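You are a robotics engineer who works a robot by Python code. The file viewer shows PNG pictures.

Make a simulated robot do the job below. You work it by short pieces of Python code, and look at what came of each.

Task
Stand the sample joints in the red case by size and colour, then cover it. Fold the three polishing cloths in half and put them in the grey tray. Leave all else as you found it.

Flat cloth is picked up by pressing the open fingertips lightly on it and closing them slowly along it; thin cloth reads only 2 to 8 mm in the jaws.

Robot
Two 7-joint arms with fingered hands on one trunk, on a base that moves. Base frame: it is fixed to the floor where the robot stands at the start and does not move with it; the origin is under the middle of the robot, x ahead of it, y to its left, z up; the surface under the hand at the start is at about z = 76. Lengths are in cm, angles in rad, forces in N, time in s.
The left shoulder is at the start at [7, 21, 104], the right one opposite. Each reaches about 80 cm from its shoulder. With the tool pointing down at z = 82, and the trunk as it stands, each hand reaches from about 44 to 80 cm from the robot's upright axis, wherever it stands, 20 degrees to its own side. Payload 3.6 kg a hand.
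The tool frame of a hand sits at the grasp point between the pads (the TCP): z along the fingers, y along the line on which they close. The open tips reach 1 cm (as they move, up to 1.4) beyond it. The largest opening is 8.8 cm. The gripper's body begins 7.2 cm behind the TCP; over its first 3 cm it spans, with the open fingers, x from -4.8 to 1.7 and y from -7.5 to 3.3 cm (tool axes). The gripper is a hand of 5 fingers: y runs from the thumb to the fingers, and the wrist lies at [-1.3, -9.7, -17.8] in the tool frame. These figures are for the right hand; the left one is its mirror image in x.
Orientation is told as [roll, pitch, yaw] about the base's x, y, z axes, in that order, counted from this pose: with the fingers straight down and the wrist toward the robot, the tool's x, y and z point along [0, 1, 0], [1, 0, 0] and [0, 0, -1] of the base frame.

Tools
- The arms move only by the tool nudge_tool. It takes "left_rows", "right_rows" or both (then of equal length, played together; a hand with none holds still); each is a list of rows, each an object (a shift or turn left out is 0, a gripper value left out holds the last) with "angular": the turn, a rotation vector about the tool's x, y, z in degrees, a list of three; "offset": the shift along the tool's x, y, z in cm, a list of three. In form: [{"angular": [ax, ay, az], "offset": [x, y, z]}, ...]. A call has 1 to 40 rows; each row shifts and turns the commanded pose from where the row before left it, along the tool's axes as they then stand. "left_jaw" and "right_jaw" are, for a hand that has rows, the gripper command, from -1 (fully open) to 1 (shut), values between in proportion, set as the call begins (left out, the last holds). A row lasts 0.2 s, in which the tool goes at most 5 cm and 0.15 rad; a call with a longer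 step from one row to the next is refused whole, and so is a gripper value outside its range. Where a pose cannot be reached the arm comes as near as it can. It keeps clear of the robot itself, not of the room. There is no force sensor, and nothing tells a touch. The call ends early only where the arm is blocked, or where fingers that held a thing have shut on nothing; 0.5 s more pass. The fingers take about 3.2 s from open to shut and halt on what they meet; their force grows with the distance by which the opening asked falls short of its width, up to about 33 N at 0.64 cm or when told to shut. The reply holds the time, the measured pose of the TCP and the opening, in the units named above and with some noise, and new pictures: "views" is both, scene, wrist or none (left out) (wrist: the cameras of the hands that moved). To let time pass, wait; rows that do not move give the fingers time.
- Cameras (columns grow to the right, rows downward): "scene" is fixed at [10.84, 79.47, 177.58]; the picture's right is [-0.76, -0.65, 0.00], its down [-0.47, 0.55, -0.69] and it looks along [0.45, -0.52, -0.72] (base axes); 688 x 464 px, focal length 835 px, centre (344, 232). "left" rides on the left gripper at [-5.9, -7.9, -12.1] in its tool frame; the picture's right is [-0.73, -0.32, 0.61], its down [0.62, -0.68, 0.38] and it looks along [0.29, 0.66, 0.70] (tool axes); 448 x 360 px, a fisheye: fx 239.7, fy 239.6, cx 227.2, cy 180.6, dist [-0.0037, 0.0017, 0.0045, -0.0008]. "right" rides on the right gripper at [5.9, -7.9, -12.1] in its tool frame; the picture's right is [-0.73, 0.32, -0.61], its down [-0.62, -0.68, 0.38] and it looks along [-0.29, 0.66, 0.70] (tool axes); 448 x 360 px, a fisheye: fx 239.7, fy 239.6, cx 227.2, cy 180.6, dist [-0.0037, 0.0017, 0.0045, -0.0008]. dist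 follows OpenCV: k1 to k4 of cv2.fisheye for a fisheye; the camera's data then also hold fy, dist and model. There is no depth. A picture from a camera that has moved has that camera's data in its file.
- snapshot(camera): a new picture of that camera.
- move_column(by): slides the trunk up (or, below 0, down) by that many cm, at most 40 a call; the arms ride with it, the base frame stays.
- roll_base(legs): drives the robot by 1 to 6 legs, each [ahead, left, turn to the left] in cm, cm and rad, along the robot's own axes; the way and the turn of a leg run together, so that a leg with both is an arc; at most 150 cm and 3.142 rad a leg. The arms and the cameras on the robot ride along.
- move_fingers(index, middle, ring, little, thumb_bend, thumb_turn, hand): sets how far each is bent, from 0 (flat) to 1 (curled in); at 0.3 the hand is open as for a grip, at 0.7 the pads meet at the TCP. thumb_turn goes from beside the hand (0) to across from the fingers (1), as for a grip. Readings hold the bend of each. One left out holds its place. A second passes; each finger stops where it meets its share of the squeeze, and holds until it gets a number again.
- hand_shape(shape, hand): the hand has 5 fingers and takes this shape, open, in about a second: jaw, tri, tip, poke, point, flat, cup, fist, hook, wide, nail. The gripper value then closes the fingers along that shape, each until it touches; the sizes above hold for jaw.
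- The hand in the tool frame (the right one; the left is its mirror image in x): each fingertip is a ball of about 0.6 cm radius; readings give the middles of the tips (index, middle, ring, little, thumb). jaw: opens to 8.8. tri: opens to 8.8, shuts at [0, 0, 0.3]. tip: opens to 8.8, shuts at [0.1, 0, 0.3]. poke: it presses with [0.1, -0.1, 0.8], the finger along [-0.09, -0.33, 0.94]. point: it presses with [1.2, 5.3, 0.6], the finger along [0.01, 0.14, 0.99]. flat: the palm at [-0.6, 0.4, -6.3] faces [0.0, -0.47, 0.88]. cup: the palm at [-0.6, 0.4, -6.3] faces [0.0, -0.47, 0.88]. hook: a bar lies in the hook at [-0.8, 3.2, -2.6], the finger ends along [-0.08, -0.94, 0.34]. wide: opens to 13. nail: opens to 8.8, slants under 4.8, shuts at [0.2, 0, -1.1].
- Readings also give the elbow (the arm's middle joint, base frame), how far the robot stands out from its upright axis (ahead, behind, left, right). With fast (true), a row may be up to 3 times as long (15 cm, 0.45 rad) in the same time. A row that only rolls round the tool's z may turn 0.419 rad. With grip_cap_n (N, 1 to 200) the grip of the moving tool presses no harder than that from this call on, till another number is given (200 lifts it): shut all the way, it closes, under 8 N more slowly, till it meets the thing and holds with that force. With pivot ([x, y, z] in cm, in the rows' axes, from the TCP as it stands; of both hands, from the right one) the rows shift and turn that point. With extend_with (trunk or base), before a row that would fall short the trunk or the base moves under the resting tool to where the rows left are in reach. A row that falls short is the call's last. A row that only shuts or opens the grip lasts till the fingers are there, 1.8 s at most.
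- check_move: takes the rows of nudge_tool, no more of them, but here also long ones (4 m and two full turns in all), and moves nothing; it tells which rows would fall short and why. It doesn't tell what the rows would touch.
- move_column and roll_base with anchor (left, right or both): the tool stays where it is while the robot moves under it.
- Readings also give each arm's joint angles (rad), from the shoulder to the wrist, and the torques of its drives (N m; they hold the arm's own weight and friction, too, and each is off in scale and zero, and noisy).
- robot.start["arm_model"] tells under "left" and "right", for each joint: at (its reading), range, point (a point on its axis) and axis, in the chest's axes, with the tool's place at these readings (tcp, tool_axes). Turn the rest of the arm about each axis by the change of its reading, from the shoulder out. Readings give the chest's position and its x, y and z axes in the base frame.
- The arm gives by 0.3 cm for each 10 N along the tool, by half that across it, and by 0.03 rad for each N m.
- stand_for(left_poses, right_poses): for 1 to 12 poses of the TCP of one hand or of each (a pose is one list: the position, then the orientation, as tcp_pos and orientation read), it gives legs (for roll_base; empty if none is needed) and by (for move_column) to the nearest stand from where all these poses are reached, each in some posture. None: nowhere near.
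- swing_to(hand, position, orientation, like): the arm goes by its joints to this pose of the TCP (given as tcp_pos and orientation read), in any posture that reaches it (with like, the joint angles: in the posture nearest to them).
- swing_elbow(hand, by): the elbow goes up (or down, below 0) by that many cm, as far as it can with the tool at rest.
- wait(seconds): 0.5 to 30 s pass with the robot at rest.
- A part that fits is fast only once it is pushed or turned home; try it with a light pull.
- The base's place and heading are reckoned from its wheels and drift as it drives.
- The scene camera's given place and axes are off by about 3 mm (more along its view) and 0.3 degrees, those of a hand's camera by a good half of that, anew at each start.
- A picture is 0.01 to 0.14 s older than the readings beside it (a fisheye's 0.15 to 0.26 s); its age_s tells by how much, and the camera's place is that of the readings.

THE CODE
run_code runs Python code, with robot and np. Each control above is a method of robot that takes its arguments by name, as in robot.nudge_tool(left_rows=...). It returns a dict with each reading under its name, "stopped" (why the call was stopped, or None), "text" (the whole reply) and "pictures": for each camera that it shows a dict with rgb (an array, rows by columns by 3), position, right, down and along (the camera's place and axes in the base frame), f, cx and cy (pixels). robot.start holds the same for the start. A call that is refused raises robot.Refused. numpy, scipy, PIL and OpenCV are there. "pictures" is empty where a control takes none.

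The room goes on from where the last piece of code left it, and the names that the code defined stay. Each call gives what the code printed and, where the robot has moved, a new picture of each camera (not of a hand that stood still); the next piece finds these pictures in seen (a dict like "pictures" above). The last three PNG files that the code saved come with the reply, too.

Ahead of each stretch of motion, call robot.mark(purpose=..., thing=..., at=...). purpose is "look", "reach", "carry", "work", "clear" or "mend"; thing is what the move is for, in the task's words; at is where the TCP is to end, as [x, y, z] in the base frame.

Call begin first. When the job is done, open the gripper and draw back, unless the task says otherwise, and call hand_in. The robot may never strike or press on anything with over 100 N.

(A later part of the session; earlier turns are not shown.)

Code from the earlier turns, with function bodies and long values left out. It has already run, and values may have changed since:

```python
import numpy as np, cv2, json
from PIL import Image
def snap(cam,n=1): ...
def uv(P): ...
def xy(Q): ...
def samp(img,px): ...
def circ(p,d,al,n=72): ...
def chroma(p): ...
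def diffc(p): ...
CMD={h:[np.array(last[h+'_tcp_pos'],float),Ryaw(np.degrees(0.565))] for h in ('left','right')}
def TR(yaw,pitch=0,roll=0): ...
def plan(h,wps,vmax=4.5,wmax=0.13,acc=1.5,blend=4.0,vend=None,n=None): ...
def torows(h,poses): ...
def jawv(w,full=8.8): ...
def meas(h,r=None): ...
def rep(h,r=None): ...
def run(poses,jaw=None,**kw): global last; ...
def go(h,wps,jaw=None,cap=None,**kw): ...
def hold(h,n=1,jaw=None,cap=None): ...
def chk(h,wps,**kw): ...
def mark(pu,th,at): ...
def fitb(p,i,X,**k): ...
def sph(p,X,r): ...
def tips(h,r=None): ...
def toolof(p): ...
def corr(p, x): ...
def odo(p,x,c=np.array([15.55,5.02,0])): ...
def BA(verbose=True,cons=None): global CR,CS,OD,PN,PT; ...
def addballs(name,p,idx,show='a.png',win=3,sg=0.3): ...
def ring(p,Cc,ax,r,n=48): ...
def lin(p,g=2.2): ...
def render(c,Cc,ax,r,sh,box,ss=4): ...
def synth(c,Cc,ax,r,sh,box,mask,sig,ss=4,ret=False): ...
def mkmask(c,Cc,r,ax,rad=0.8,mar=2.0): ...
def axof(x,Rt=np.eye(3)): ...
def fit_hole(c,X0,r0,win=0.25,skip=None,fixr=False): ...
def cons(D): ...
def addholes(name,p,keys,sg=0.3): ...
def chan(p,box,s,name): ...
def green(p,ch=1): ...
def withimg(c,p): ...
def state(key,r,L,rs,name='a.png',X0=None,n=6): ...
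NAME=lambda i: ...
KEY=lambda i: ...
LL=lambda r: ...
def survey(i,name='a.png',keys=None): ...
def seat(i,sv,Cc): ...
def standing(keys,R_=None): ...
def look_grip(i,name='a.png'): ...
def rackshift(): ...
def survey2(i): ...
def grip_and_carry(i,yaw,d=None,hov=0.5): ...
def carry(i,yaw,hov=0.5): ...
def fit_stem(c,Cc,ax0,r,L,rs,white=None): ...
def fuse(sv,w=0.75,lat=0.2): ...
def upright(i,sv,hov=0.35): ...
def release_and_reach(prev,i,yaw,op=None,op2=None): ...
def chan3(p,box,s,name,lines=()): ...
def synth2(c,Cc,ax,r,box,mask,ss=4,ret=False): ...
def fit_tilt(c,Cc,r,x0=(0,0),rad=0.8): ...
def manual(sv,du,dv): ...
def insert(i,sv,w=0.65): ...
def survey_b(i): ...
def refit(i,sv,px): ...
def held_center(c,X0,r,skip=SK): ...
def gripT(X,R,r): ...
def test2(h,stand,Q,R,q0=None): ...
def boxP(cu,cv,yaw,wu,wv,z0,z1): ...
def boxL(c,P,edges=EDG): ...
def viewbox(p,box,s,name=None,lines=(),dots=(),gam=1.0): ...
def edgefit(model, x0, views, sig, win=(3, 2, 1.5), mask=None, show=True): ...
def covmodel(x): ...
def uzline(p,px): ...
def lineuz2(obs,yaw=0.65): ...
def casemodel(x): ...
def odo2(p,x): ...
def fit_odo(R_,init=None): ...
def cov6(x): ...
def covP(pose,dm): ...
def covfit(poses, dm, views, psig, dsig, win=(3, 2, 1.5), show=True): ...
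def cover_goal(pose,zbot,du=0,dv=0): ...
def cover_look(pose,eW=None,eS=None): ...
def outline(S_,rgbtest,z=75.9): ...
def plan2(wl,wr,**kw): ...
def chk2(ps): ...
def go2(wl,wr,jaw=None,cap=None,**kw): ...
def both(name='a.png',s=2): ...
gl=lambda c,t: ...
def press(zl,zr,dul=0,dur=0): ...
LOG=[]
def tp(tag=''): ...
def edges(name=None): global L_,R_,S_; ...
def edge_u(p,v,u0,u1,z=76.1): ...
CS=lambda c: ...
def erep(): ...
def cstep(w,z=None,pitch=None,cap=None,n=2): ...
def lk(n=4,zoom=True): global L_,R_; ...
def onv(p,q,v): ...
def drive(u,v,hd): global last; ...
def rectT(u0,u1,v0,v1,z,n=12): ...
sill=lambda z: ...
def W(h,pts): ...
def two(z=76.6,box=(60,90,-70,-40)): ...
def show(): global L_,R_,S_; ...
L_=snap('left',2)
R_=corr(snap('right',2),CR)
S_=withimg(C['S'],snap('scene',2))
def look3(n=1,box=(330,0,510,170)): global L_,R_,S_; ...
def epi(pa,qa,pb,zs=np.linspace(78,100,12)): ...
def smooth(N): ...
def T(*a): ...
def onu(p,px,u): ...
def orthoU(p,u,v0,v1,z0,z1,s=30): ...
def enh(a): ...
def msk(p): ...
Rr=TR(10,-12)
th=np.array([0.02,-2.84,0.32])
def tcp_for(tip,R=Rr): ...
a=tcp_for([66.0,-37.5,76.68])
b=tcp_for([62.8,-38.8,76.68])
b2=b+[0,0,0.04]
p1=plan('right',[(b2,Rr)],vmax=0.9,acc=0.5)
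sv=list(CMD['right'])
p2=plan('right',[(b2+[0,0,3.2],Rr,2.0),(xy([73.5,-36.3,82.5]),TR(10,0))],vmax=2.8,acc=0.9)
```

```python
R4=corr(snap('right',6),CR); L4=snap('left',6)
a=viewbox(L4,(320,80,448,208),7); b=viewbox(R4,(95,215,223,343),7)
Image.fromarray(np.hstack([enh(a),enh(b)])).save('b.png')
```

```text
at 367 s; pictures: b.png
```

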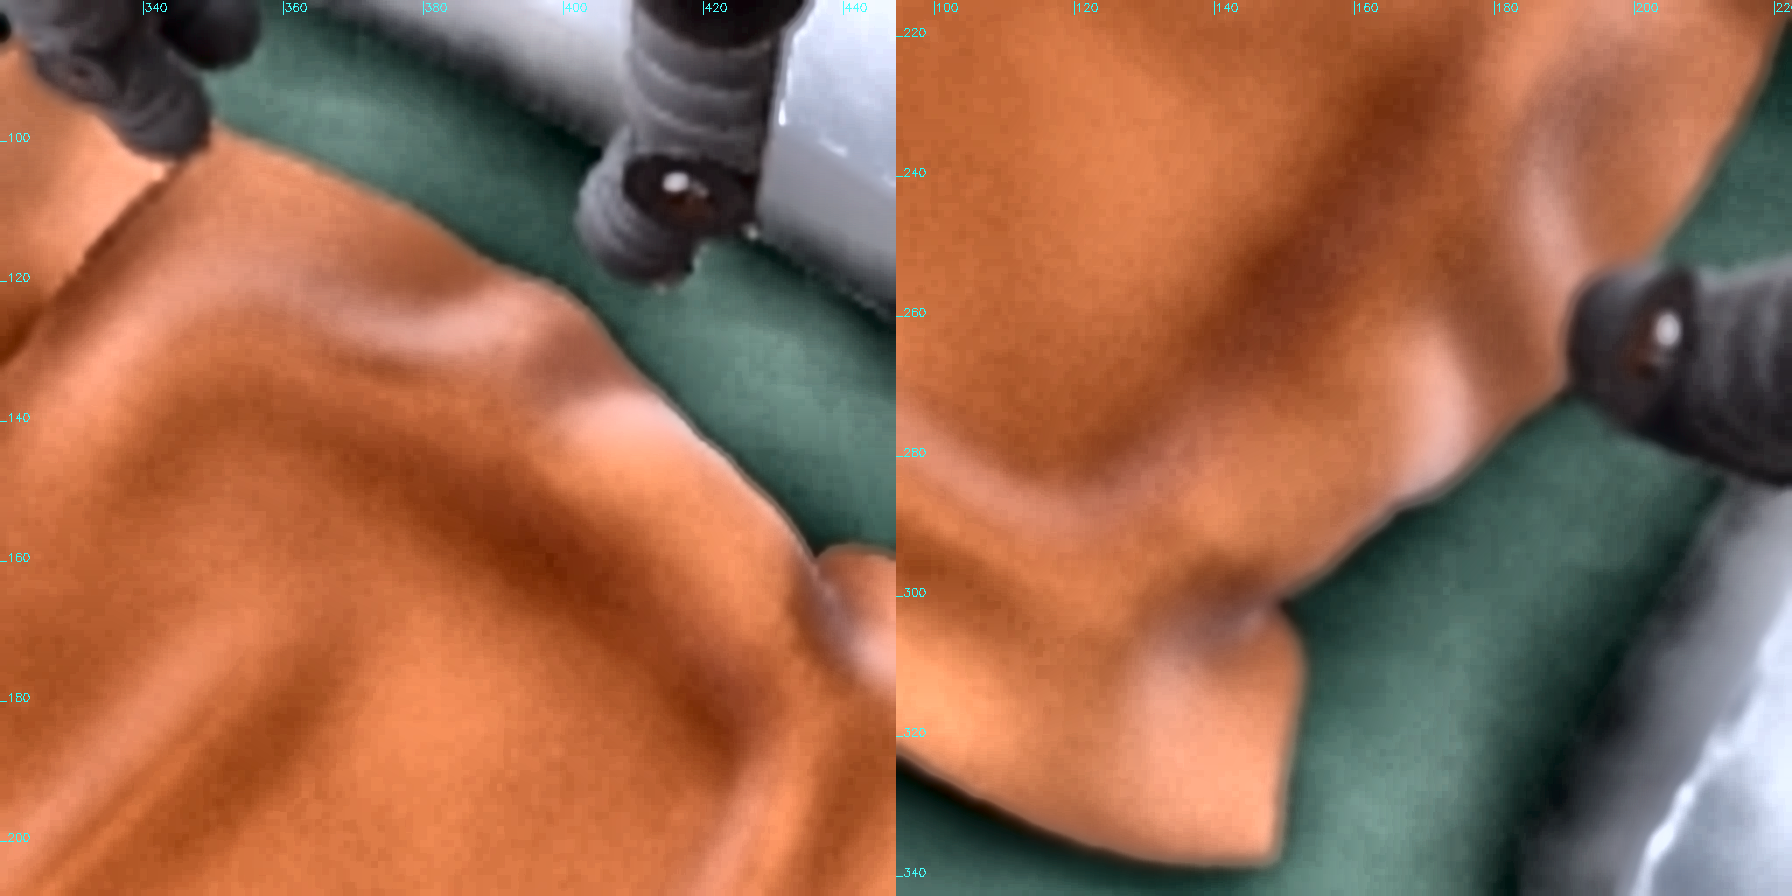

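```python
print(len(LOG)); print([k for k in LOG[-1][1].keys()])
def tipsfrom(r,h):
    R=None
    return np.array(r[h+'_fingertips'])
for i,(tag,r) in enumerate(LOG):
    s='%2d %-10s t %.0f '%(i,tag,r.get('time',r.get('t',0)))
    for h in ('left','right'):
        f=np.array(r[h+'_fingertips']); p=uv(np.array(r[h+'_tcp_pos'])); o=np.degrees(r[h+'_orientation'])
        s+='| %s %s pr %s w %.1f z %s y %s'%(h[0],np.round(p,2),np.round(o[:2],1),r[h+'_width'],f[[0,1,4],2],f[[0,1,4],1])
    print(s)
```

```text
gertips', 'right_joint angles', 'right_joint torques', 'right_elbow', "right joints allow a turn about the tool's z of", 'trunk travel left (down, up)', 'robot x, y, heading', 'stands out', 'chest position', 'chest axes']
 0 free w2    t 0 | l [ 68.61 -22.21  78.2 ] pr [0.1 5.1] w 2.1 z [0.25 0.44 0.16] y [ 1.58  1.59 -1.67]| r [ 69.37 -36.75  78.09] pr [0.1 4.9] w 2.1 z [0.44 0.35 0.18] y [ 1.6   1.55 -1.64]
 1 press      t 0 | l [ 68.49 -22.22  77.23] pr [0.1 4.9] w 2.1 z [0.25 0.3  0.16] y [ 1.58  1.69 -1.67]| r [ 69.36 -36.77  77.23] pr [0.2 4.6] w 2.1 z [0.29 0.35 0.18] y [ 1.65  1.55 -1.64]
 2 drag       t 0 | l [ 73.93 -22.22  77.22] pr [0.1 5. ] w 2.1 z [0.22 0.3  0.16] y [ 1.78  1.69 -1.67]| r [ 73.85 -36.77  77.21] pr [0.1 4.8] w 2.2 z [0.29 0.35 0.18] y [ 1.65  1.55 -1.64]
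 3 free w6    t 0 | l [ 62.99 -22.22  78.24] pr [0.1 0. ] w 6.0 z [0.29 0.27 0.22] y [ 3.57  3.57 -3.71]| r [ 63.6  -36.66  78.18] pr [0. 0.] w 6.0 z [0.24 0.35 0.33] y [ 3.63  3.54 -3.71]
 4 press w6   t 0 | l [ 63.37 -22.28  77.06] pr [ 0.1 -0.1] w 6.0 z [0.29 0.27 0.21] y [ 3.57  3.57 -3.71]| r [ 63.94 -36.66  77.05] pr [-0.1  0. ] w 6.0 z [0.24 0.35 0.33] y [ 3.63  3.54 -3.71]
 5 close 4.4  t 0 | l [ 63.48 -22.3   76.99] pr [ 0.1 -0.2] w 2.4 z [0.29 0.15 0.11] y [ 1.5   2.01 -1.27]| r [ 64.08 -36.72  77.01] pr [ 0.  -0.2] w 2.4 z [0.31 0.22 0.07] y [ 1.54  1.94 -1.34]
 6 up         t 0 | l [ 63.4  -22.36  77.76] pr [0.1 0.1] w 2.3 z [0.36 0.33 0.25] y [ 1.73  1.91 -1.9 ]| r [ 63.99 -36.71  77.72] pr [0. 0.] w 3.0 z [0.26 0.37 0.33] y [ 2.05  2.2  -2.27]
 7 press w4.3 t 0 | l [ 64.91 -22.47  77.1 ] pr [0. 0.] w 4.2 z [0.44 0.32 0.27] y [ 2.84  2.73 -2.82]| r [ 65.43 -36.49  77.08] pr [0. 0.] w 4.3 z [0.19 0.22 0.24] y [ 2.8   2.74 -2.79]
 8 close 0    t 0 | l [ 64.87 -22.55  77.18] pr [0.1 0.1] w 0.0 z [0.35 0.43 0.44] y [ 0.05  0.26 -1.  ]| r [ 65.35 -36.48  77.11] pr [-0.1  0. ] w 0.1 z [0.29 0.15 0.27] y [-0.02  1.14 -0.96]
 9 lift       t 0 | l [ 64.98 -22.51  81.05] pr [0.1 0. ] w 0.0 z [0.35 0.41 0.44] y [ 0.05  0.29 -1.  ]| r [ 65.39 -36.48  81.  ] pr [0.  0.1] w 0.0 z [0.29 0.13 0.21] y [-0.02  1.25 -0.82]
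10 hang       t 0 | l [ 65.97 -22.36  91.81] pr [0.1 0.1] w 0.0 z [0.35 0.41 0.44] y [ 0.05  0.29 -1.  ]| r [ 65.97 -36.52  91.79] pr [0.  0.1] w 0.0 z [0.29 0.13 0.21] y [-0.02  1.25 -0.82]
11 at tray    t 0 | l [ 69.2  -41.13  91.8 ] pr [0.1 0.1] w 0.0 z [0.35 0.41 0.44] y [ 0.05  0.29 -1.  ]| r [ 69.24 -55.34  91.73] pr [0.  0.1] w 0.0 z [0.29 0.13 0.21] y [-0.02  1.25 -0.82]
12 touch      t 0 | l [ 72.25 -46.36  86.66] pr [-0.1 -5. ] w 0.0 z [0.35 0.41 0.44] y [ 0.05  0.29 -1.  ]| r [ 72.2  -60.59  86.59] pr [-0.1 -5. ] w 0.0 z [0.28 0.13 0.21] y [ 0.14  1.25 -0.69]
13 touch2     t 0 | l [ 72.96 -46.39  85.08] pr [ 0. -6.] w 0.0 z [0.35 0.41 0.44] y [ 0.05  0.29 -1.  ]| r [ 72.88 -60.57  84.3 ] pr [ 0.2 -6. ] w 0.0 z [0.28 0.13 0.21] y [ 0.14  1.25 -0.69]
14 laid       t 0 | l [ 81.28 -45.57  78.09] pr [ -0.2 -12.1] w 0.0 z [0.35 0.41 0.44] y [ 0.05  0.29 -1.  ]| r [ 80.94 -59.63  77.99] pr [  0.  -12.1] w 0.0 z [0.28 0.13 0.21] y [ 0.14  1.25 -0.69]
15 released   t 0 | l [ 80.57 -45.54  80.48] pr [  0.1 -13.7] w 2.5 z [0.32 0.37 0.33] y [ 1.92  1.94 -1.97]| r [ 80.31 -59.68  80.64] pr [  0.  -13.8] w 2.7 z [0.24 0.25 0.2 ] y [ 1.93  1.89 -1.99]
16 hover      t 0 | l [ 73.03 -44.98  78.57] pr [ 0.2 -0.1] w 4.3 z [0.33 0.41 0.36] y [ 2.85  2.84 -2.96]| r [ 74.51 -60.11  78.53] pr [-0.1 -0.3] w 4.3 z [0.37 0.23 0.15] y [ 2.92  2.8  -2.79]
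17 press tray t 0 | l [ 73.04 -45.24  77.53] pr [-0.1 -1.3] w 4.4 z [0.33 0.35 0.36] y [ 2.85  2.89 -2.96]| r [ 74.64 -60.16  77.51] pr [ 0.1 -1.3] w 4.5 z [0.37 0.23 0.21] y [ 2.92  2.8  -2.88]
18 close 0    t 0 | l [ 73.02 -45.33  77.61] pr [-0.3 -0.9] w 0.0 z [0.38 0.39 0.44] y [ 0.46  0.38 -0.71]| r [ 74.65 -60.11  77.65] pr [ 0.2 -1.1] w 0.0 z [0.33 0.37 0.47] y [ 0.15  0.26 -1.08]
19 lift       t 0 | l [ 73.25 -45.41  82.57] pr [ 0.  -2.8] w 0.0 z [0.38 0.39 0.44] y [ 0.46  0.38 -0.71]| r [ 74.51 -60.21  82.52] pr [ 0.  -2.9] w 0.0 z [0.29 0.37 0.45] y [ 0.12  0.26 -1.07]
20 down       t 0 | l [ 73.06 -45.42  77.87] pr [-0.3 -1.5] w 0.0 z [0.38 0.35 0.44] y [ 0.46  0.4  -0.71]| r [ 74.55 -60.14  77.75] pr [-0.1 -1.8] w 0.0 z [0.29 0.37 0.38] y [ 0.12  0.26 -1.15]
21 spread     t 0 | l [ 73.09 -45.41  77.83] pr [-0.2 -1.4] w 0.0 z [0.47 0.35 0.44] y [ 0.42  0.4  -0.71]| r [ 74.54 -60.17  77.58] pr [-0.1 -1.7] w 4.3 z [0.28 0.42 0.28] y [ 2.75  2.81 -2.84]
22 over       t 0 | l [ 73.07 -45.43  77.86] pr [-0.2 -1.4] w 0.0 z [0.47 0.35 0.44] y [ 0.42  0.4  -0.71]| r [ 73.16 -60.5   78.8 ] pr [-0.2  0. ] w 1.9 z [0.31 0.43 0.17] y [ 1.46  1.61 -1.54]
23 press      t 0 | l [ 73.08 -45.42  77.89] pr [-0.2 -1.4] w 0.0 z [0.47 0.35 0.44] y [ 0.42  0.4  -0.71]| r [ 72.26 -60.49  77.56] pr [-0.2 -2.1] w 2.0 z [0.33 0.32 0.17] y [ 1.57  1.58 -1.54]
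24 shut       t 0 | l [ 73.07 -45.39  77.9 ] pr [-0.2 -1.4] w 0.0 z [0.47 0.35 0.44] y [ 0.42  0.4  -0.71]| r [ 72.23 -60.45  77.69] pr [-0.2 -1.8] w 0.0 z [0.4  0.55 0.38] y [-0.04  0.17 -0.94]
25 shifted    t 0 | l [ 72.76 -44.46  77.64] pr [-0.2 -1.4] w 1.5 z [0.36 0.27 0.33] y [ 1.4   1.32 -1.4 ]| r [ 72.25 -60.49  77.74] pr [-0.2 -1.6] w 0.0 z [0.4  0.37 0.3 ] y [-0.04  0.24 -0.88]
26 shut       t 0 | l [ 72.8  -44.9   77.72] pr [-0.2 -1.4] w 0.0 z [0.37 0.4  0.34] y [ 0.4   0.04 -0.36]| r [ 72.24 -60.49  77.74] pr [-0.2 -1.6] w 0.0 z [0.4  0.37 0.3 ] y [-0.04  0.24 -0.88]
27 lift       t 0 | l [ 73.03 -45.08  81.98] pr [-0.2 -2.9] w 0.0 z [0.37 0.4  0.34] y [ 0.4   0.04 -0.36]| r [ 72.54 -60.4   82.06] pr [-0.3 -2.9] w 0.0 z [0.21 0.47 0.46] y [-0.2   0.16 -0.76]
28 hang       t 0 | l [ 68.94 -45.76  99.82] pr [  0.3 -12.1] w 0.0 z [0.37 0.4  0.34] y [ 0.4   0.04 -0.36]| r [ 68.88 -61.25  99.82] pr [ -0.2 -12.2] w 0.0 z [0.21 0.47 0.35] y [-0.22  0.16 -0.68]
29 half laid  t 0 | l [ 74.77 -45.68  86.22] pr [-0.1 -9.9] w 0.0 z [0.37 0.4  0.34] y [ 0.4   0.04 -0.36]| r [ 74.98 -62.08  86.74] pr [  0.2 -10. ] w 0.0 z [0.21 0.45 0.35] y [-0.22  0.14 -0.68]
30 back       t 0 | l [ 65.37 -45.06  84.91] pr [-0.2 12.9] w 0.0 z [0.37 0.4  0.34] y [ 0.4   0.04 -0.36]| r [ 65.73 -61.66  84.59] pr [-0.1 13. ] w 0.0 z [0.21 0.45 0.33] y [-0.22  0.14 -0.5 ]
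31 feed       t 0 | l [ 68.24 -45.06  82.13] pr [-0.2 -2.8] w 0.0 z [0.37 0.4  0.34] y [ 0.4   0.04 -0.36]| r [ 68.37 -61.64  81.91] pr [-0.2 -3.2] w 0.0 z [0.21 0.45 0.39] y [-0.22  0.14 -0.66]
32 hang far   t 0 | l [ 80.29 -45.28 100.27] pr [  0.1 -15. ] w 0.0 z [0.37 0.4  0.34] y [ 0.4   0.04 -0.36]| r [ 80.84 -61.76 100.74] pr [  0.  -15.1] w 0.0 z [0.18 0.42 0.25] y [-0.09  0.03 -0.61]
33 standby    t 0 | l [ 71.52 -43.34 105.83] pr [  0.1 -15. ] w 0.0 z [0.37 0.4  0.34] y [ 0.4   0.04 -0.36]| r [ 68.93 -57.89  92.02] pr [54.9 -0.1] w 4.9 z [0.28 0.33 0.21] y [ 3.07  3.06 -3.21]
34 pre        t 0 | l [ 71.51 -43.35 105.85] pr [  0.1 -15.1] w 0.0 z [0.37 0.4  0.34] y [ 0.4   0.04 -0.36]| r [ 67.9  -51.08  92.36] pr [61.9  7.9] w 3.7 z [0.29 0.35 0.23] y [ 2.46  2.46 -2.57]
35 shut       t 0 | l [ 71.51 -43.35 105.84] pr [  0.1 -15.1] w 0.0 z [0.37 0.4  0.34] y [ 0.4   0.04 -0.36]| r [ 67.59 -48.83  91.24] pr [61.8  7.9] w 0.0 z [0.38 0.43 0.36] y [ 0.31  0.42 -0.65]
36            t 0 | l [ 71.51 -43.35 105.84] pr [  0.1 -15.1] w 0.0 z [0.37 0.4  0.34] y [ 0.4   0.04 -0.36]| r [ 67.59 -48.83  91.24] pr [61.8  7.9] w 0.0 z [0.38 0.43 0.36] y [ 0.31  0.42 -0.65]
37            t 0 | l [ 59.49 -21.41  99.51] pr [-0.1 -8.1] w 0.0 z [0.37 0.4  0.34] y [ 0.4   0.04 -0.36]| r [ 59.44 -37.24  99.52] pr [-0.2 -8.3] w 0.0 z [0.38 0.43 0.36] y [ 0.31  0.42 -0.65]
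38            t 0 | l [ 73.46 -22.33  85.54] pr [-0.2  3.9] w 4.3 z [0.41 0.39 0.19] y [ 2.84  2.75 -2.93]| r [ 73.48 -36.16  85.51] pr [0.  3.9] w 4.4 z [0.28 0.27 0.32] y [ 2.8   2.9  -2.84]
39            t 0 | l [ 73.38 -22.32  85.57] pr [-0.1  3.8] w 4.3 z [0.41 0.39 0.19] y [ 2.84  2.75 -2.93]| r [ 68.6  -36.96  77.76] pr [  0.  -12.3] w 4.4 z [0.28 0.27 0.3 ] y [ 2.8   2.9  -2.96]
at 367 s; pictures: none, as the robot has not moved
```

```python
wl=[(xy([74.95,-22.2,79.3]),TR(-10,-0.7),2.0),(xy([75.0,-22.2,76.93]),TR(-10,-0.7))]
wr=[(xy([75.6,-36.5,79.3]),TR(10,-0.5),2.0),(xy([75.65,-36.5,76.93]),TR(10,-0.5))]
mark('reach','orange polishing cloth',wl[-1][0])
go2(wl,wr,vmax=2.0,acc=0.9,vend=0.4)
tp('press o2'); lk(2)
```

```text
left t 369.3 stop None uv [ 74.94 -22.11  77.1 ] err [-0.06  0.09  0.17] rot err [-0.13  0.11  0.08] w 4.34 chest z 103.89
   tips [[-0.72, 2.84, 0.41], [0.67, 2.79, 0.33], [2.09, -0.59, -4.64], [3.06, -0.72, -5.2], [-0.02, -2.93, 0.19]] q [1.77, 0.773, -2.136, 1.703, -2.122, 0.703, -2.04] tau [11.69, -1.1, 4.62, -0.58, -0.09, -0.03, 0.05]
right t 369.3 stop None uv [ 75.63 -36.44  77.07] err [-0.02  0.06  0.14] rot err [-0.15  0.03 -0.21] w 4.38 chest z 103.89
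   tips [[0.7, 2.8, 0.28], [-0.78, 2.9, 0.27], [-2.11, -0.57, -4.65], [-2.9, -0.62, -5.22], [0.04, -2.84, 0.19]] q [1.682, 0.108, -2.033, 1.367, -2.07, 0.916, -1.744] tau [10.27, -1.26, 4.22, -2.37, -0.13, -0.3, -0.08]
left w 4.34 bend [0.5, 0.5, 0.95, 0.96, 0.5, 1.0] | idx [ 77.61 -23.31  76.72] mid [ 77.8  -21.93  76.8 ] th [ 72.05 -21.63  76.88] | tool z [0.41 0.33 0.19] y [ 2.84  2.79 -2.93]
right w 4.38 bend [0.5, 0.5, 0.95, 0.97, 0.5, 1.0] | idx [ 78.27 -35.28  76.81] mid [ 78.62 -36.72  76.82] th [ 72.82 -36.89  76.86] | tool z [0.28 0.27 0.19] y [ 2.8   2.9  -2.84]
at 369 s; pictures: scene, right, left, a.png, b.png
```

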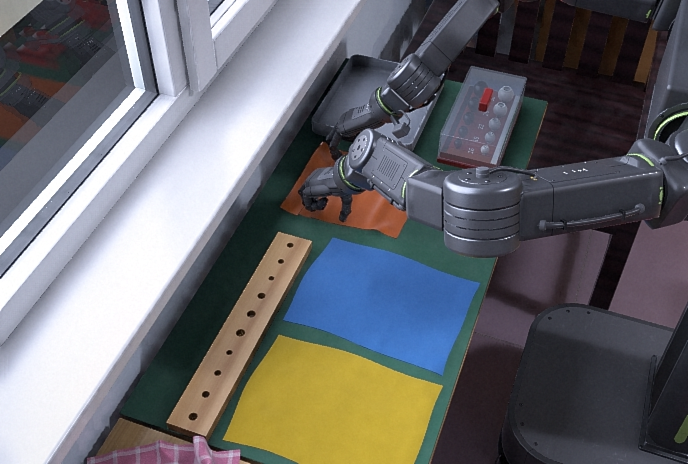

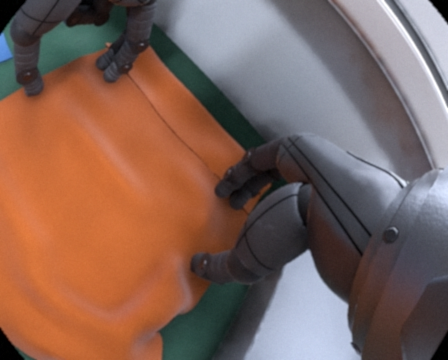

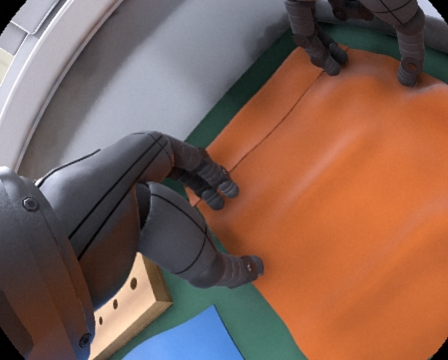

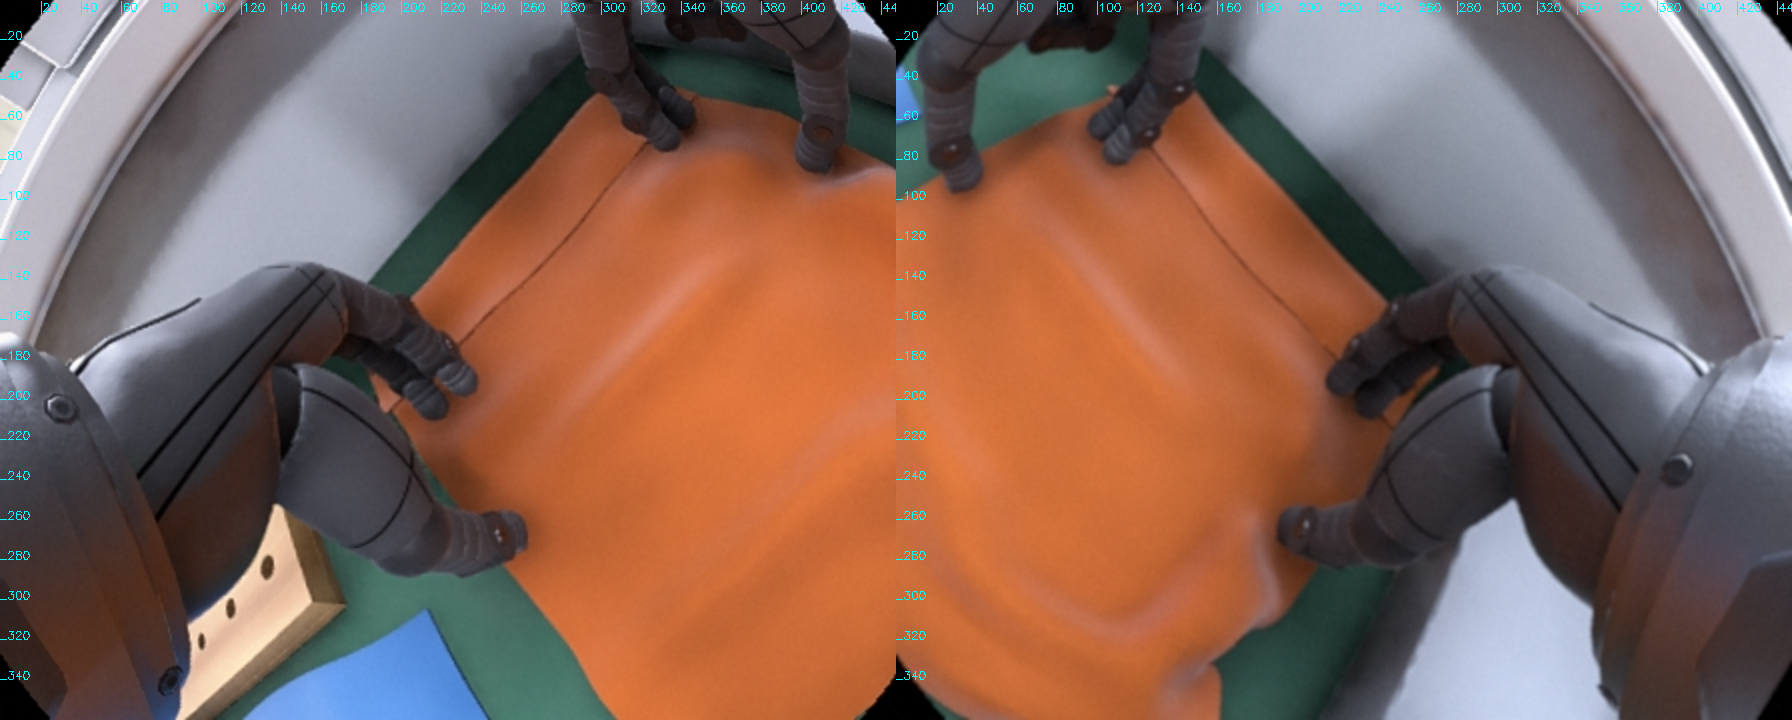

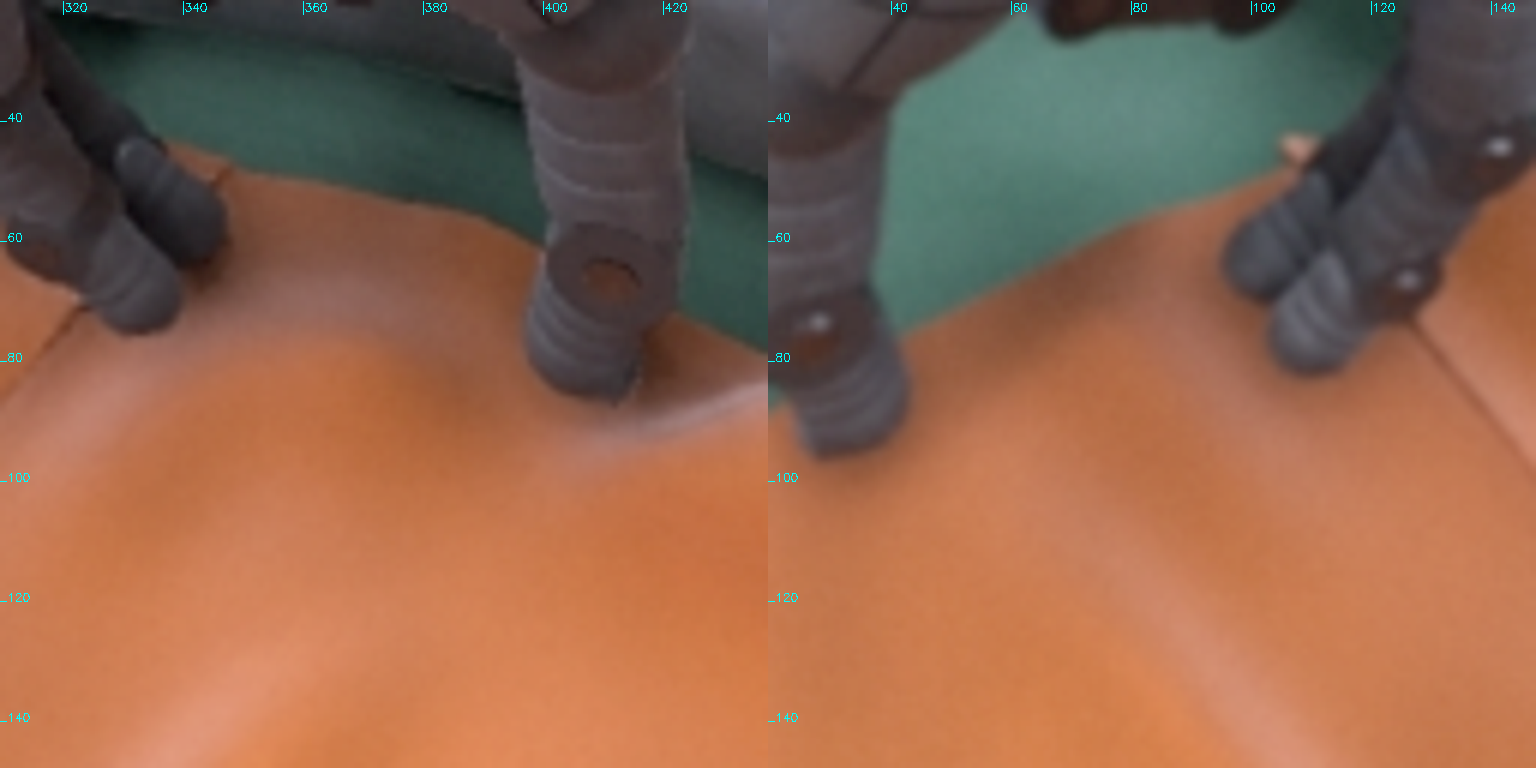

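```python
cstep(0,76.95,cap=6,n=8); lk(1); two(76.1,(58,88,-44,-16))
```

```text
left t 373.5 stop None uv [ 74.94 -22.2   77.2 ] err [-0.06  0.    0.25] rot err [-0.13  0.11 -0.03] w 0.0 chest z 103.88
   tips [[-0.57, -0.42, 0.01], [0.84, -0.1, 0.42], [2.1, -0.33, -5.51], [3.11, -0.48, -5.96], [0.01, -1.25, 0.09]] q [1.772, 0.771, -2.136, 1.703, -2.119, 0.703, -2.044] tau [10.3, -0.37, 3.24, -1.11, -0.14, 0.5, 0.01]
right t 373.5 stop None uv [ 75.57 -36.41  77.07] err [-0.08  0.09  0.12] rot err [-0.11  0.19 -0.21] w 0.17 chest z 103.88
   tips [[0.82, 0.15, 0.24], [-0.88, 1.07, 0.26], [-2.03, -0.45, -5.49], [-3.08, -0.45, -5.9], [-0.09, -0.82, 0.24]] q [1.682, 0.106, -2.033, 1.365, -2.066, 0.915, -1.745] tau [10.77, -0.02, 3.42, -3.21, -0.43, 0.2, -0.07]
left w 0.0 bend [0.72, 0.72, 1.0, 1.0, 0.65, 1.0] | idx [ 74.42 -22.69  77.19] mid [ 74.99 -21.36  76.78] th [ 73.71 -21.97  77.1 ] | tool z [0.01 0.42 0.09] y [-0.42 -0.1  -1.25]
right w 0.17 bend [0.7, 0.67, 1.0, 1.0, 0.68, 1.0] | idx [ 75.58 -35.58  76.83] mid [ 76.78 -37.1   76.82] th [ 74.78 -36.64  76.83] | tool z [0.24 0.26 0.24] y [ 0.15  1.07 -0.82]
at 373 s; pictures: scene, right, left, a.png, b.png, c.png
```

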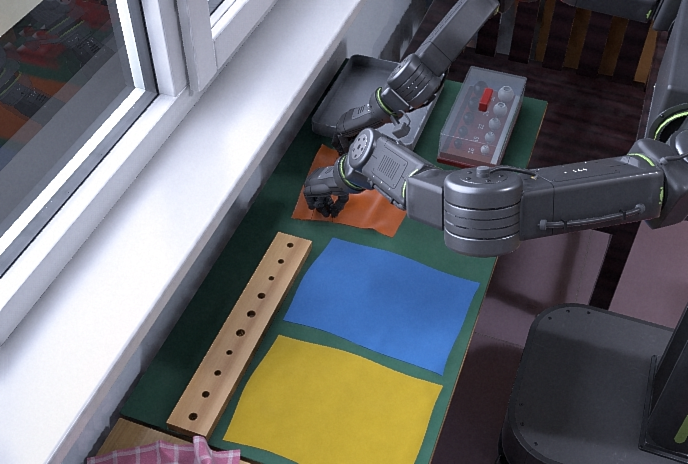

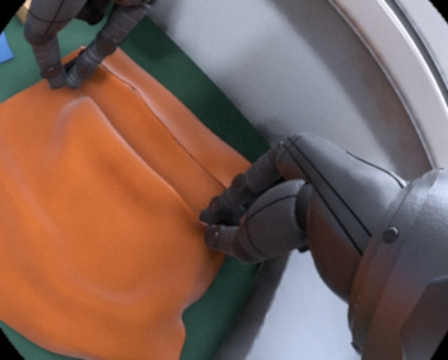

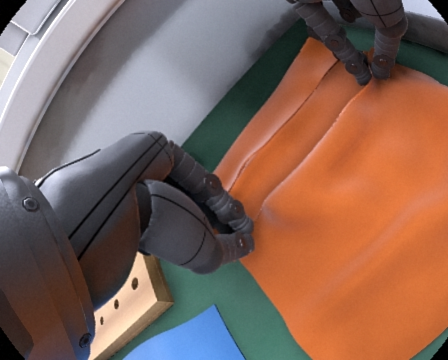

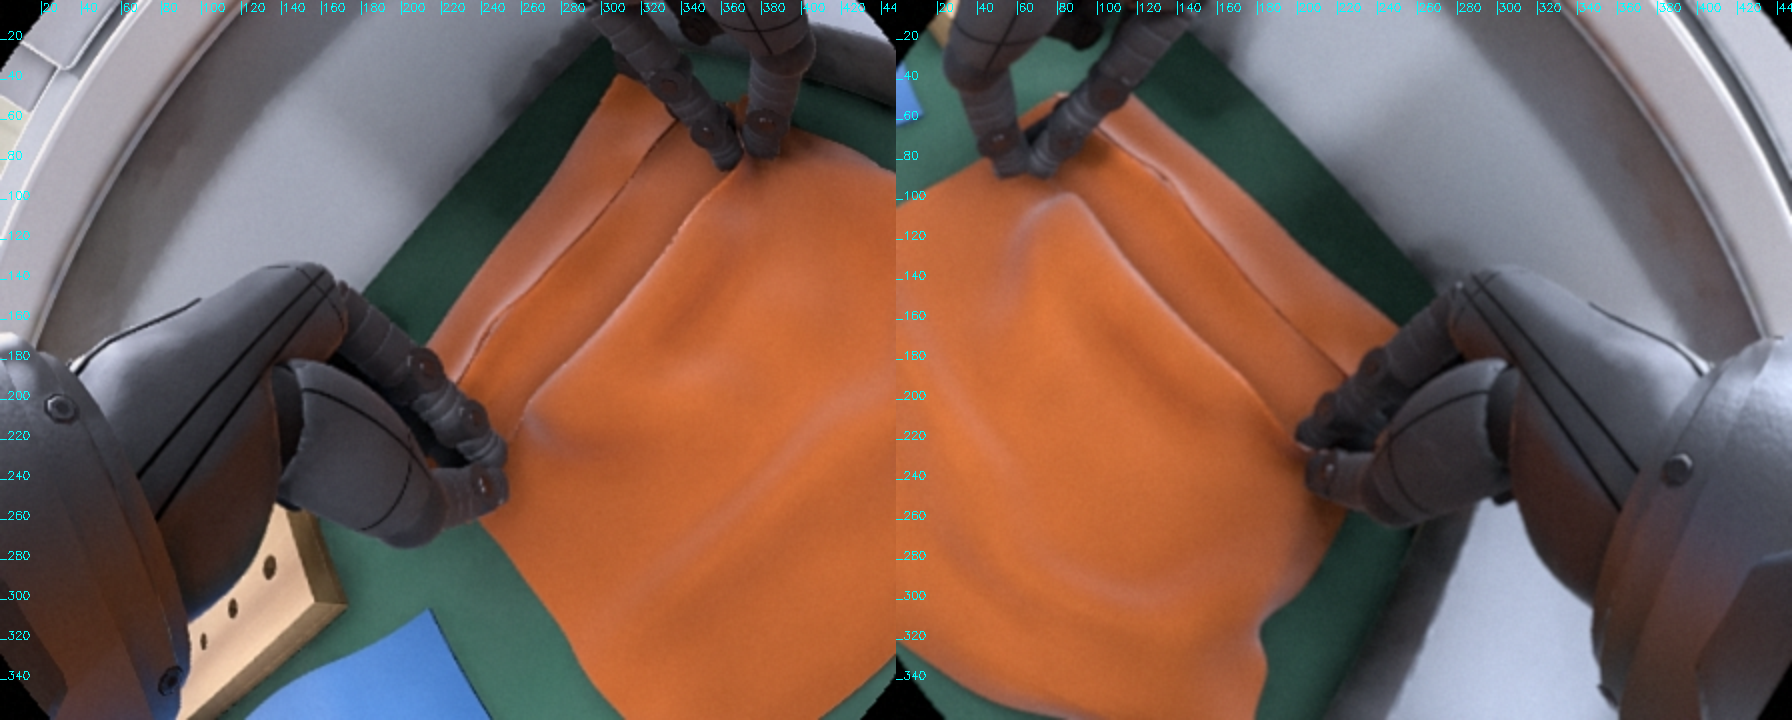

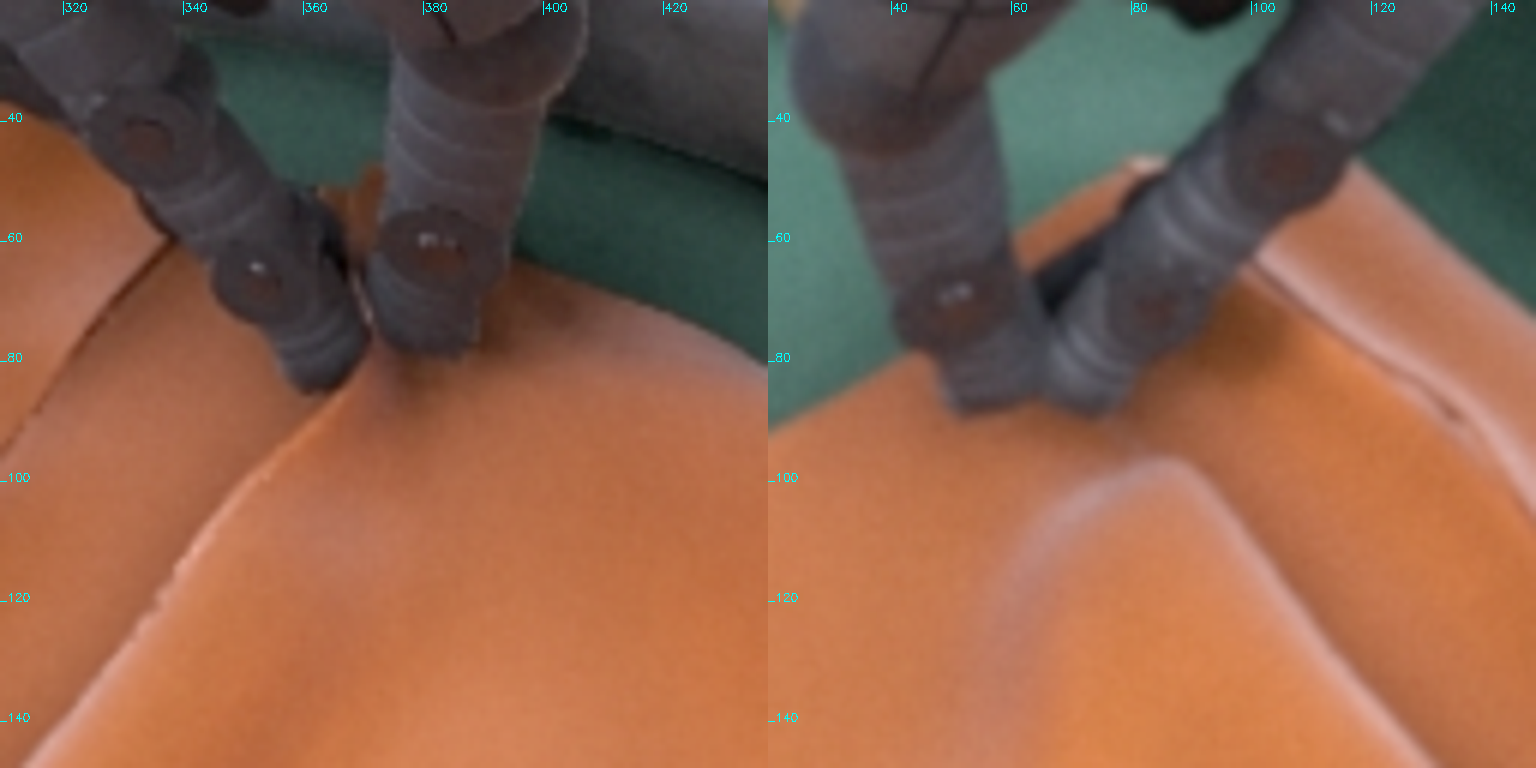

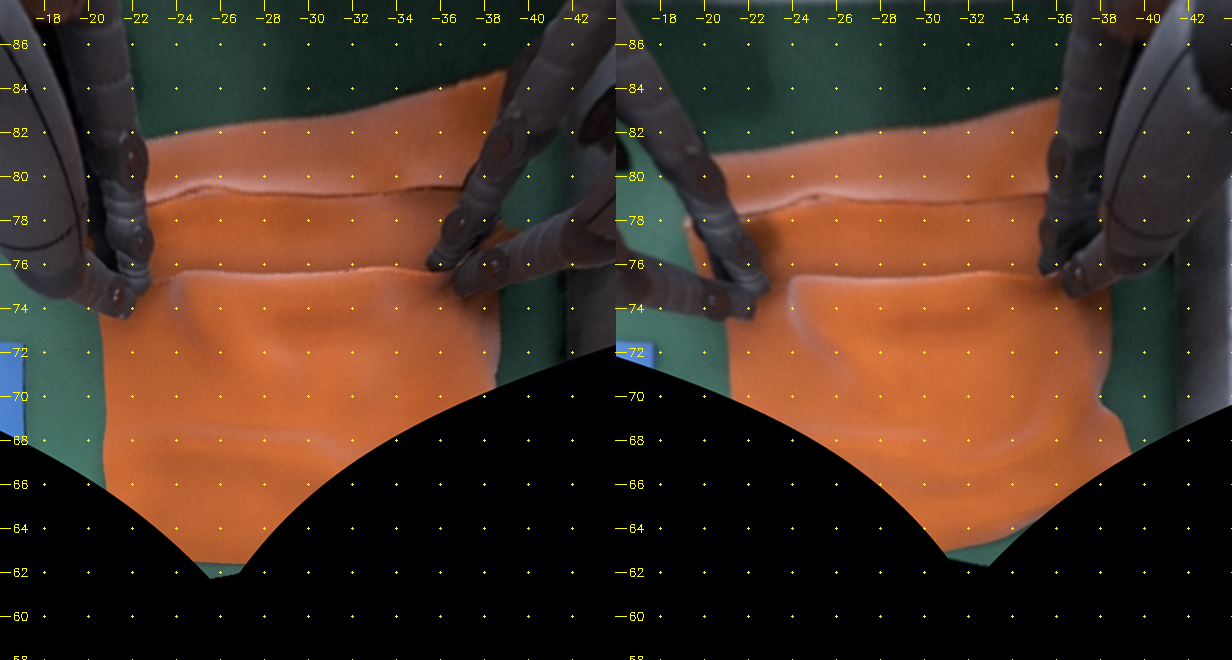

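```python
mark('carry','orange polishing cloth',CMD['left'][0]+[0,0,2.6])
go2([(CMD['left'][0]+[0,0,2.6],None)],[(CMD['right'][0]+[0,0,2.6],None)],vmax=0.8,acc=0.5)
tp('lift o2'); lk(1)
```

```text
left t 374.9 stop None uv [ 74.95 -22.1   79.53] err [-0.05  0.1  -0.02] rot err [-0.14  0.16  0.08] w 0.0 chest z 103.88
   tips [[-0.6, -0.29, 0.18], [0.84, -0.1, 0.42], [2.1, -0.33, -5.51], [3.11, -0.48, -5.96], [-0.02, -1.15, 0.19]] q [1.822, 0.787, -2.126, 1.726, -2.054, 0.737, -2.089] tau [13.43, -1.37, 5.4, -1.61, -0.26, -0.16, 0.0]
right t 374.9 stop None uv [ 75.64 -36.43  79.57] err [-0.01  0.07  0.02] rot err [-0.21  0.13 -0.21] w 0.17 chest z 103.88
   tips [[0.76, 0.11, 0.32], [-0.88, 1.07, 0.26], [-2.03, -0.45, -5.49], [-3.08, -0.45, -5.9], [-0.08, -0.73, 0.23]] q [1.73, 0.122, -2.009, 1.391, -2.023, 0.944, -1.773] tau [12.65, -0.35, 5.42, -3.03, -0.33, -0.11, -0.1]
left w 0.0 bend [0.72, 0.72, 1.0, 1.0, 0.65, 1.0] | idx [ 74.56 -22.64  79.35] mid [ 75.   -21.25  79.11] th [ 73.82 -21.92  79.33] | tool z [0.18 0.42 0.19] y [-0.29 -0.1  -1.15]
right w 0.17 bend [0.7, 0.67, 1.0, 1.0, 0.69, 1.0] | idx [ 75.62 -35.66  79.25] mid [ 76.85 -37.11  79.32] th [ 74.94 -36.63  79.34] | tool z [0.32 0.26 0.23] y [ 0.11  1.07 -0.73]
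at 375 s; pictures: scene, right, left, a.png, b.png
```

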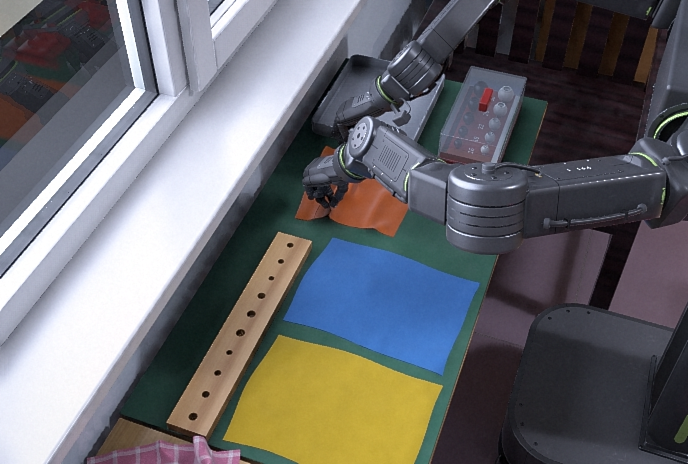

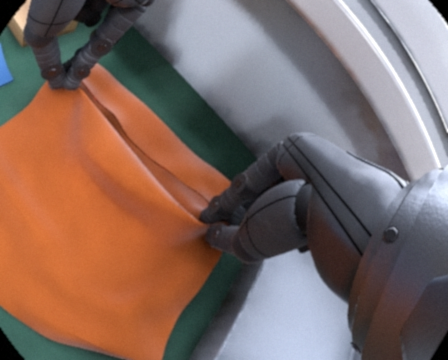

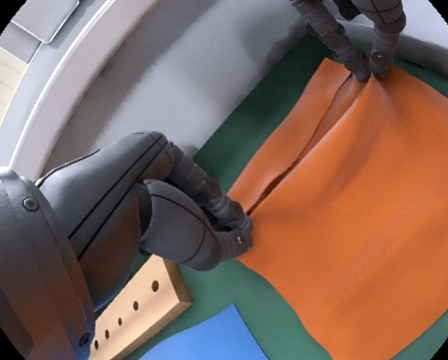

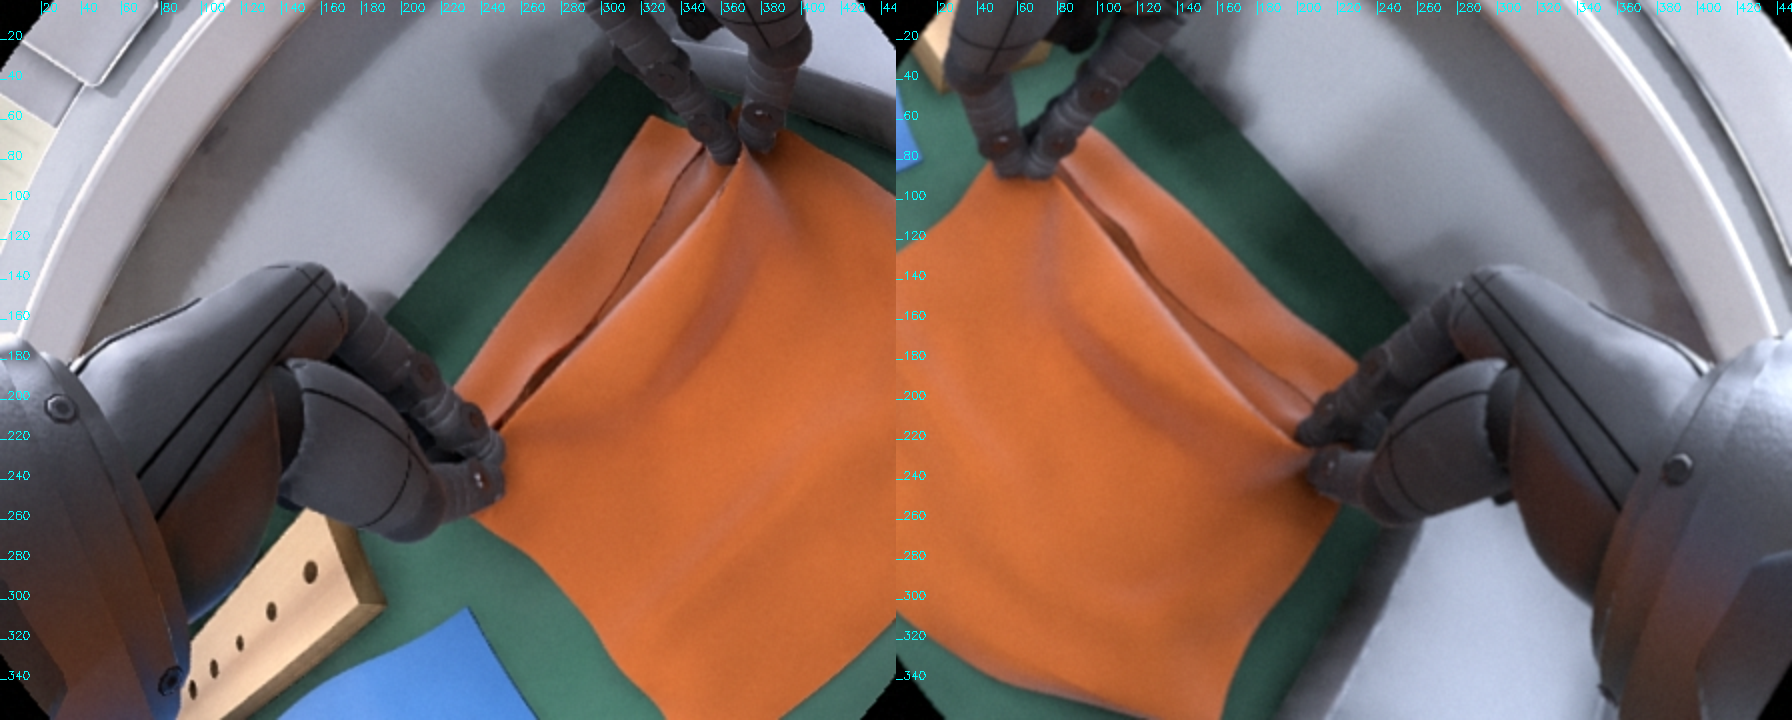

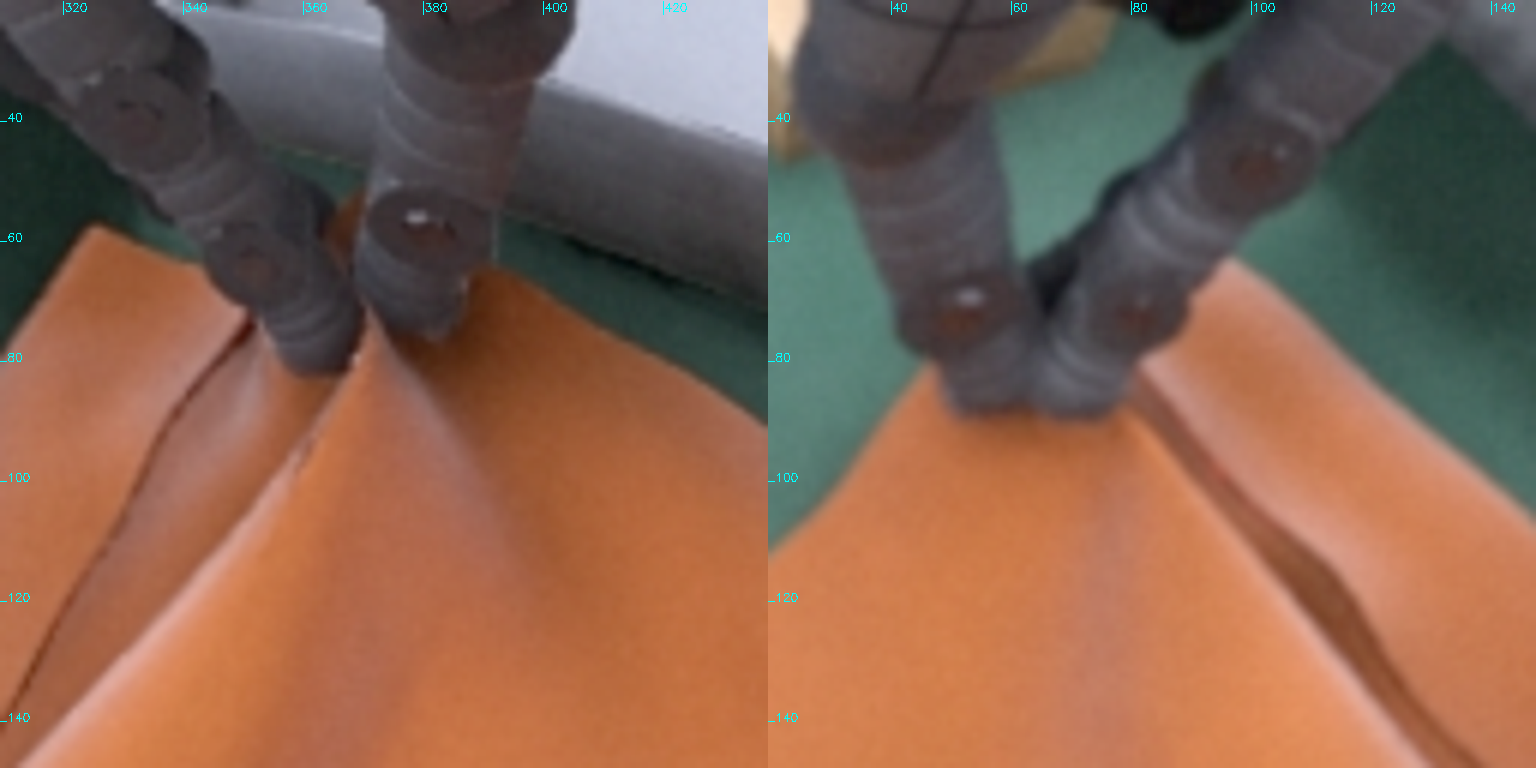

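```python
VL,VR=-46.5,-60.7
wl=[(xy([74.0,-22.2,92.5]),TR(-10,-2),5.0),(xy([69.5,VL,93.5]),TR(-10,-4))]
wr=[(xy([74.5,-36.5,92.5]),TR(10,-2),5.0),(xy([69.7,VR,93.5]),TR(10,-4))]
ps=plan2(wl,wr,vmax=3.0,acc=0.7)
print(len(ps['left']),[round(float(np.linalg.norm(a[0]-b[0])),1) for a,b in zip(ps['left'],ps['right'])])
r=robot.check_move(left_rows=torows('left',ps['left']),right_rows=torows('right',ps['right']))['text']; print(r[:30])
if r.startswith('every row'):
    mark('carry','orange polishing cloth',wl[-1][0])
    run(ps); look3(1,box=(330,0,510,170)); tp('hang o2')
```

```text
16 [14.3, 14.3, 14.3, 14.3, 14.3, 14.3, 14.3, 14.3, 14.3, 14.2, 14.2, 14.2, 14.2, 14.2, 14.2, 14.2]
every row is in reach
left fin
left t 379.4 stop None uv [ 69.48 -46.38  93.52] err [-0.02  0.12  0.02] rot err [-0.17 -0.04 -0.21] w 0.0 chest z 103.92
   tips [[-0.6, -0.29, 0.18], [0.84, -0.1, 0.42], [2.1, -0.33, -5.51], [3.11, -0.48, -5.96], [-0.02, -1.15, 0.19]] q [2.044, 0.244, -1.902, 1.735, -1.878, 1.114, -1.698] tau [12.97, 1.69, 4.65, -2.68, -0.5, -0.05, 0.07]
right t 379.4 stop None uv [ 69.68 -60.61  93.53] err [-0.02  0.09  0.03] rot err [-0.21  0.13  0.02] w 0.1 chest z 103.92
   tips [[0.76, 0.11, 0.32], [-0.84, 1.0, 0.18], [-2.03, -0.45, -5.49], [-3.08, -0.45, -5.9], [-0.08, -0.73, 0.23]] q [2.103, 0.955, -1.993, 2.011, -1.883, 1.018, -2.133] tau [8.08, -4.91, 6.3, -2.43, -0.38, -0.33, -0.06]
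left w 0.0 bend [0.72, 0.72, 1.0, 1.0, 0.65, 1.0] | idx [ 69.1  -46.92  93.32] mid [ 69.56 -45.54  93.09] th [ 68.36 -46.2   93.25] | tool z [0.18 0.42 0.19] y [-0.29 -0.1  -1.15]
right w 0.1 bend [0.7, 0.68, 1.0, 1.0, 0.69, 1.0] | idx [ 69.68 -59.84  93.22] mid [ 70.82 -61.26  93.42] th [ 68.99 -60.81  93.25] | tool z [0.32 0.18 0.23] y [ 0.11  1.   -0.73]
at 379 s; pictures: scene, right, left, a.png, s.png
```

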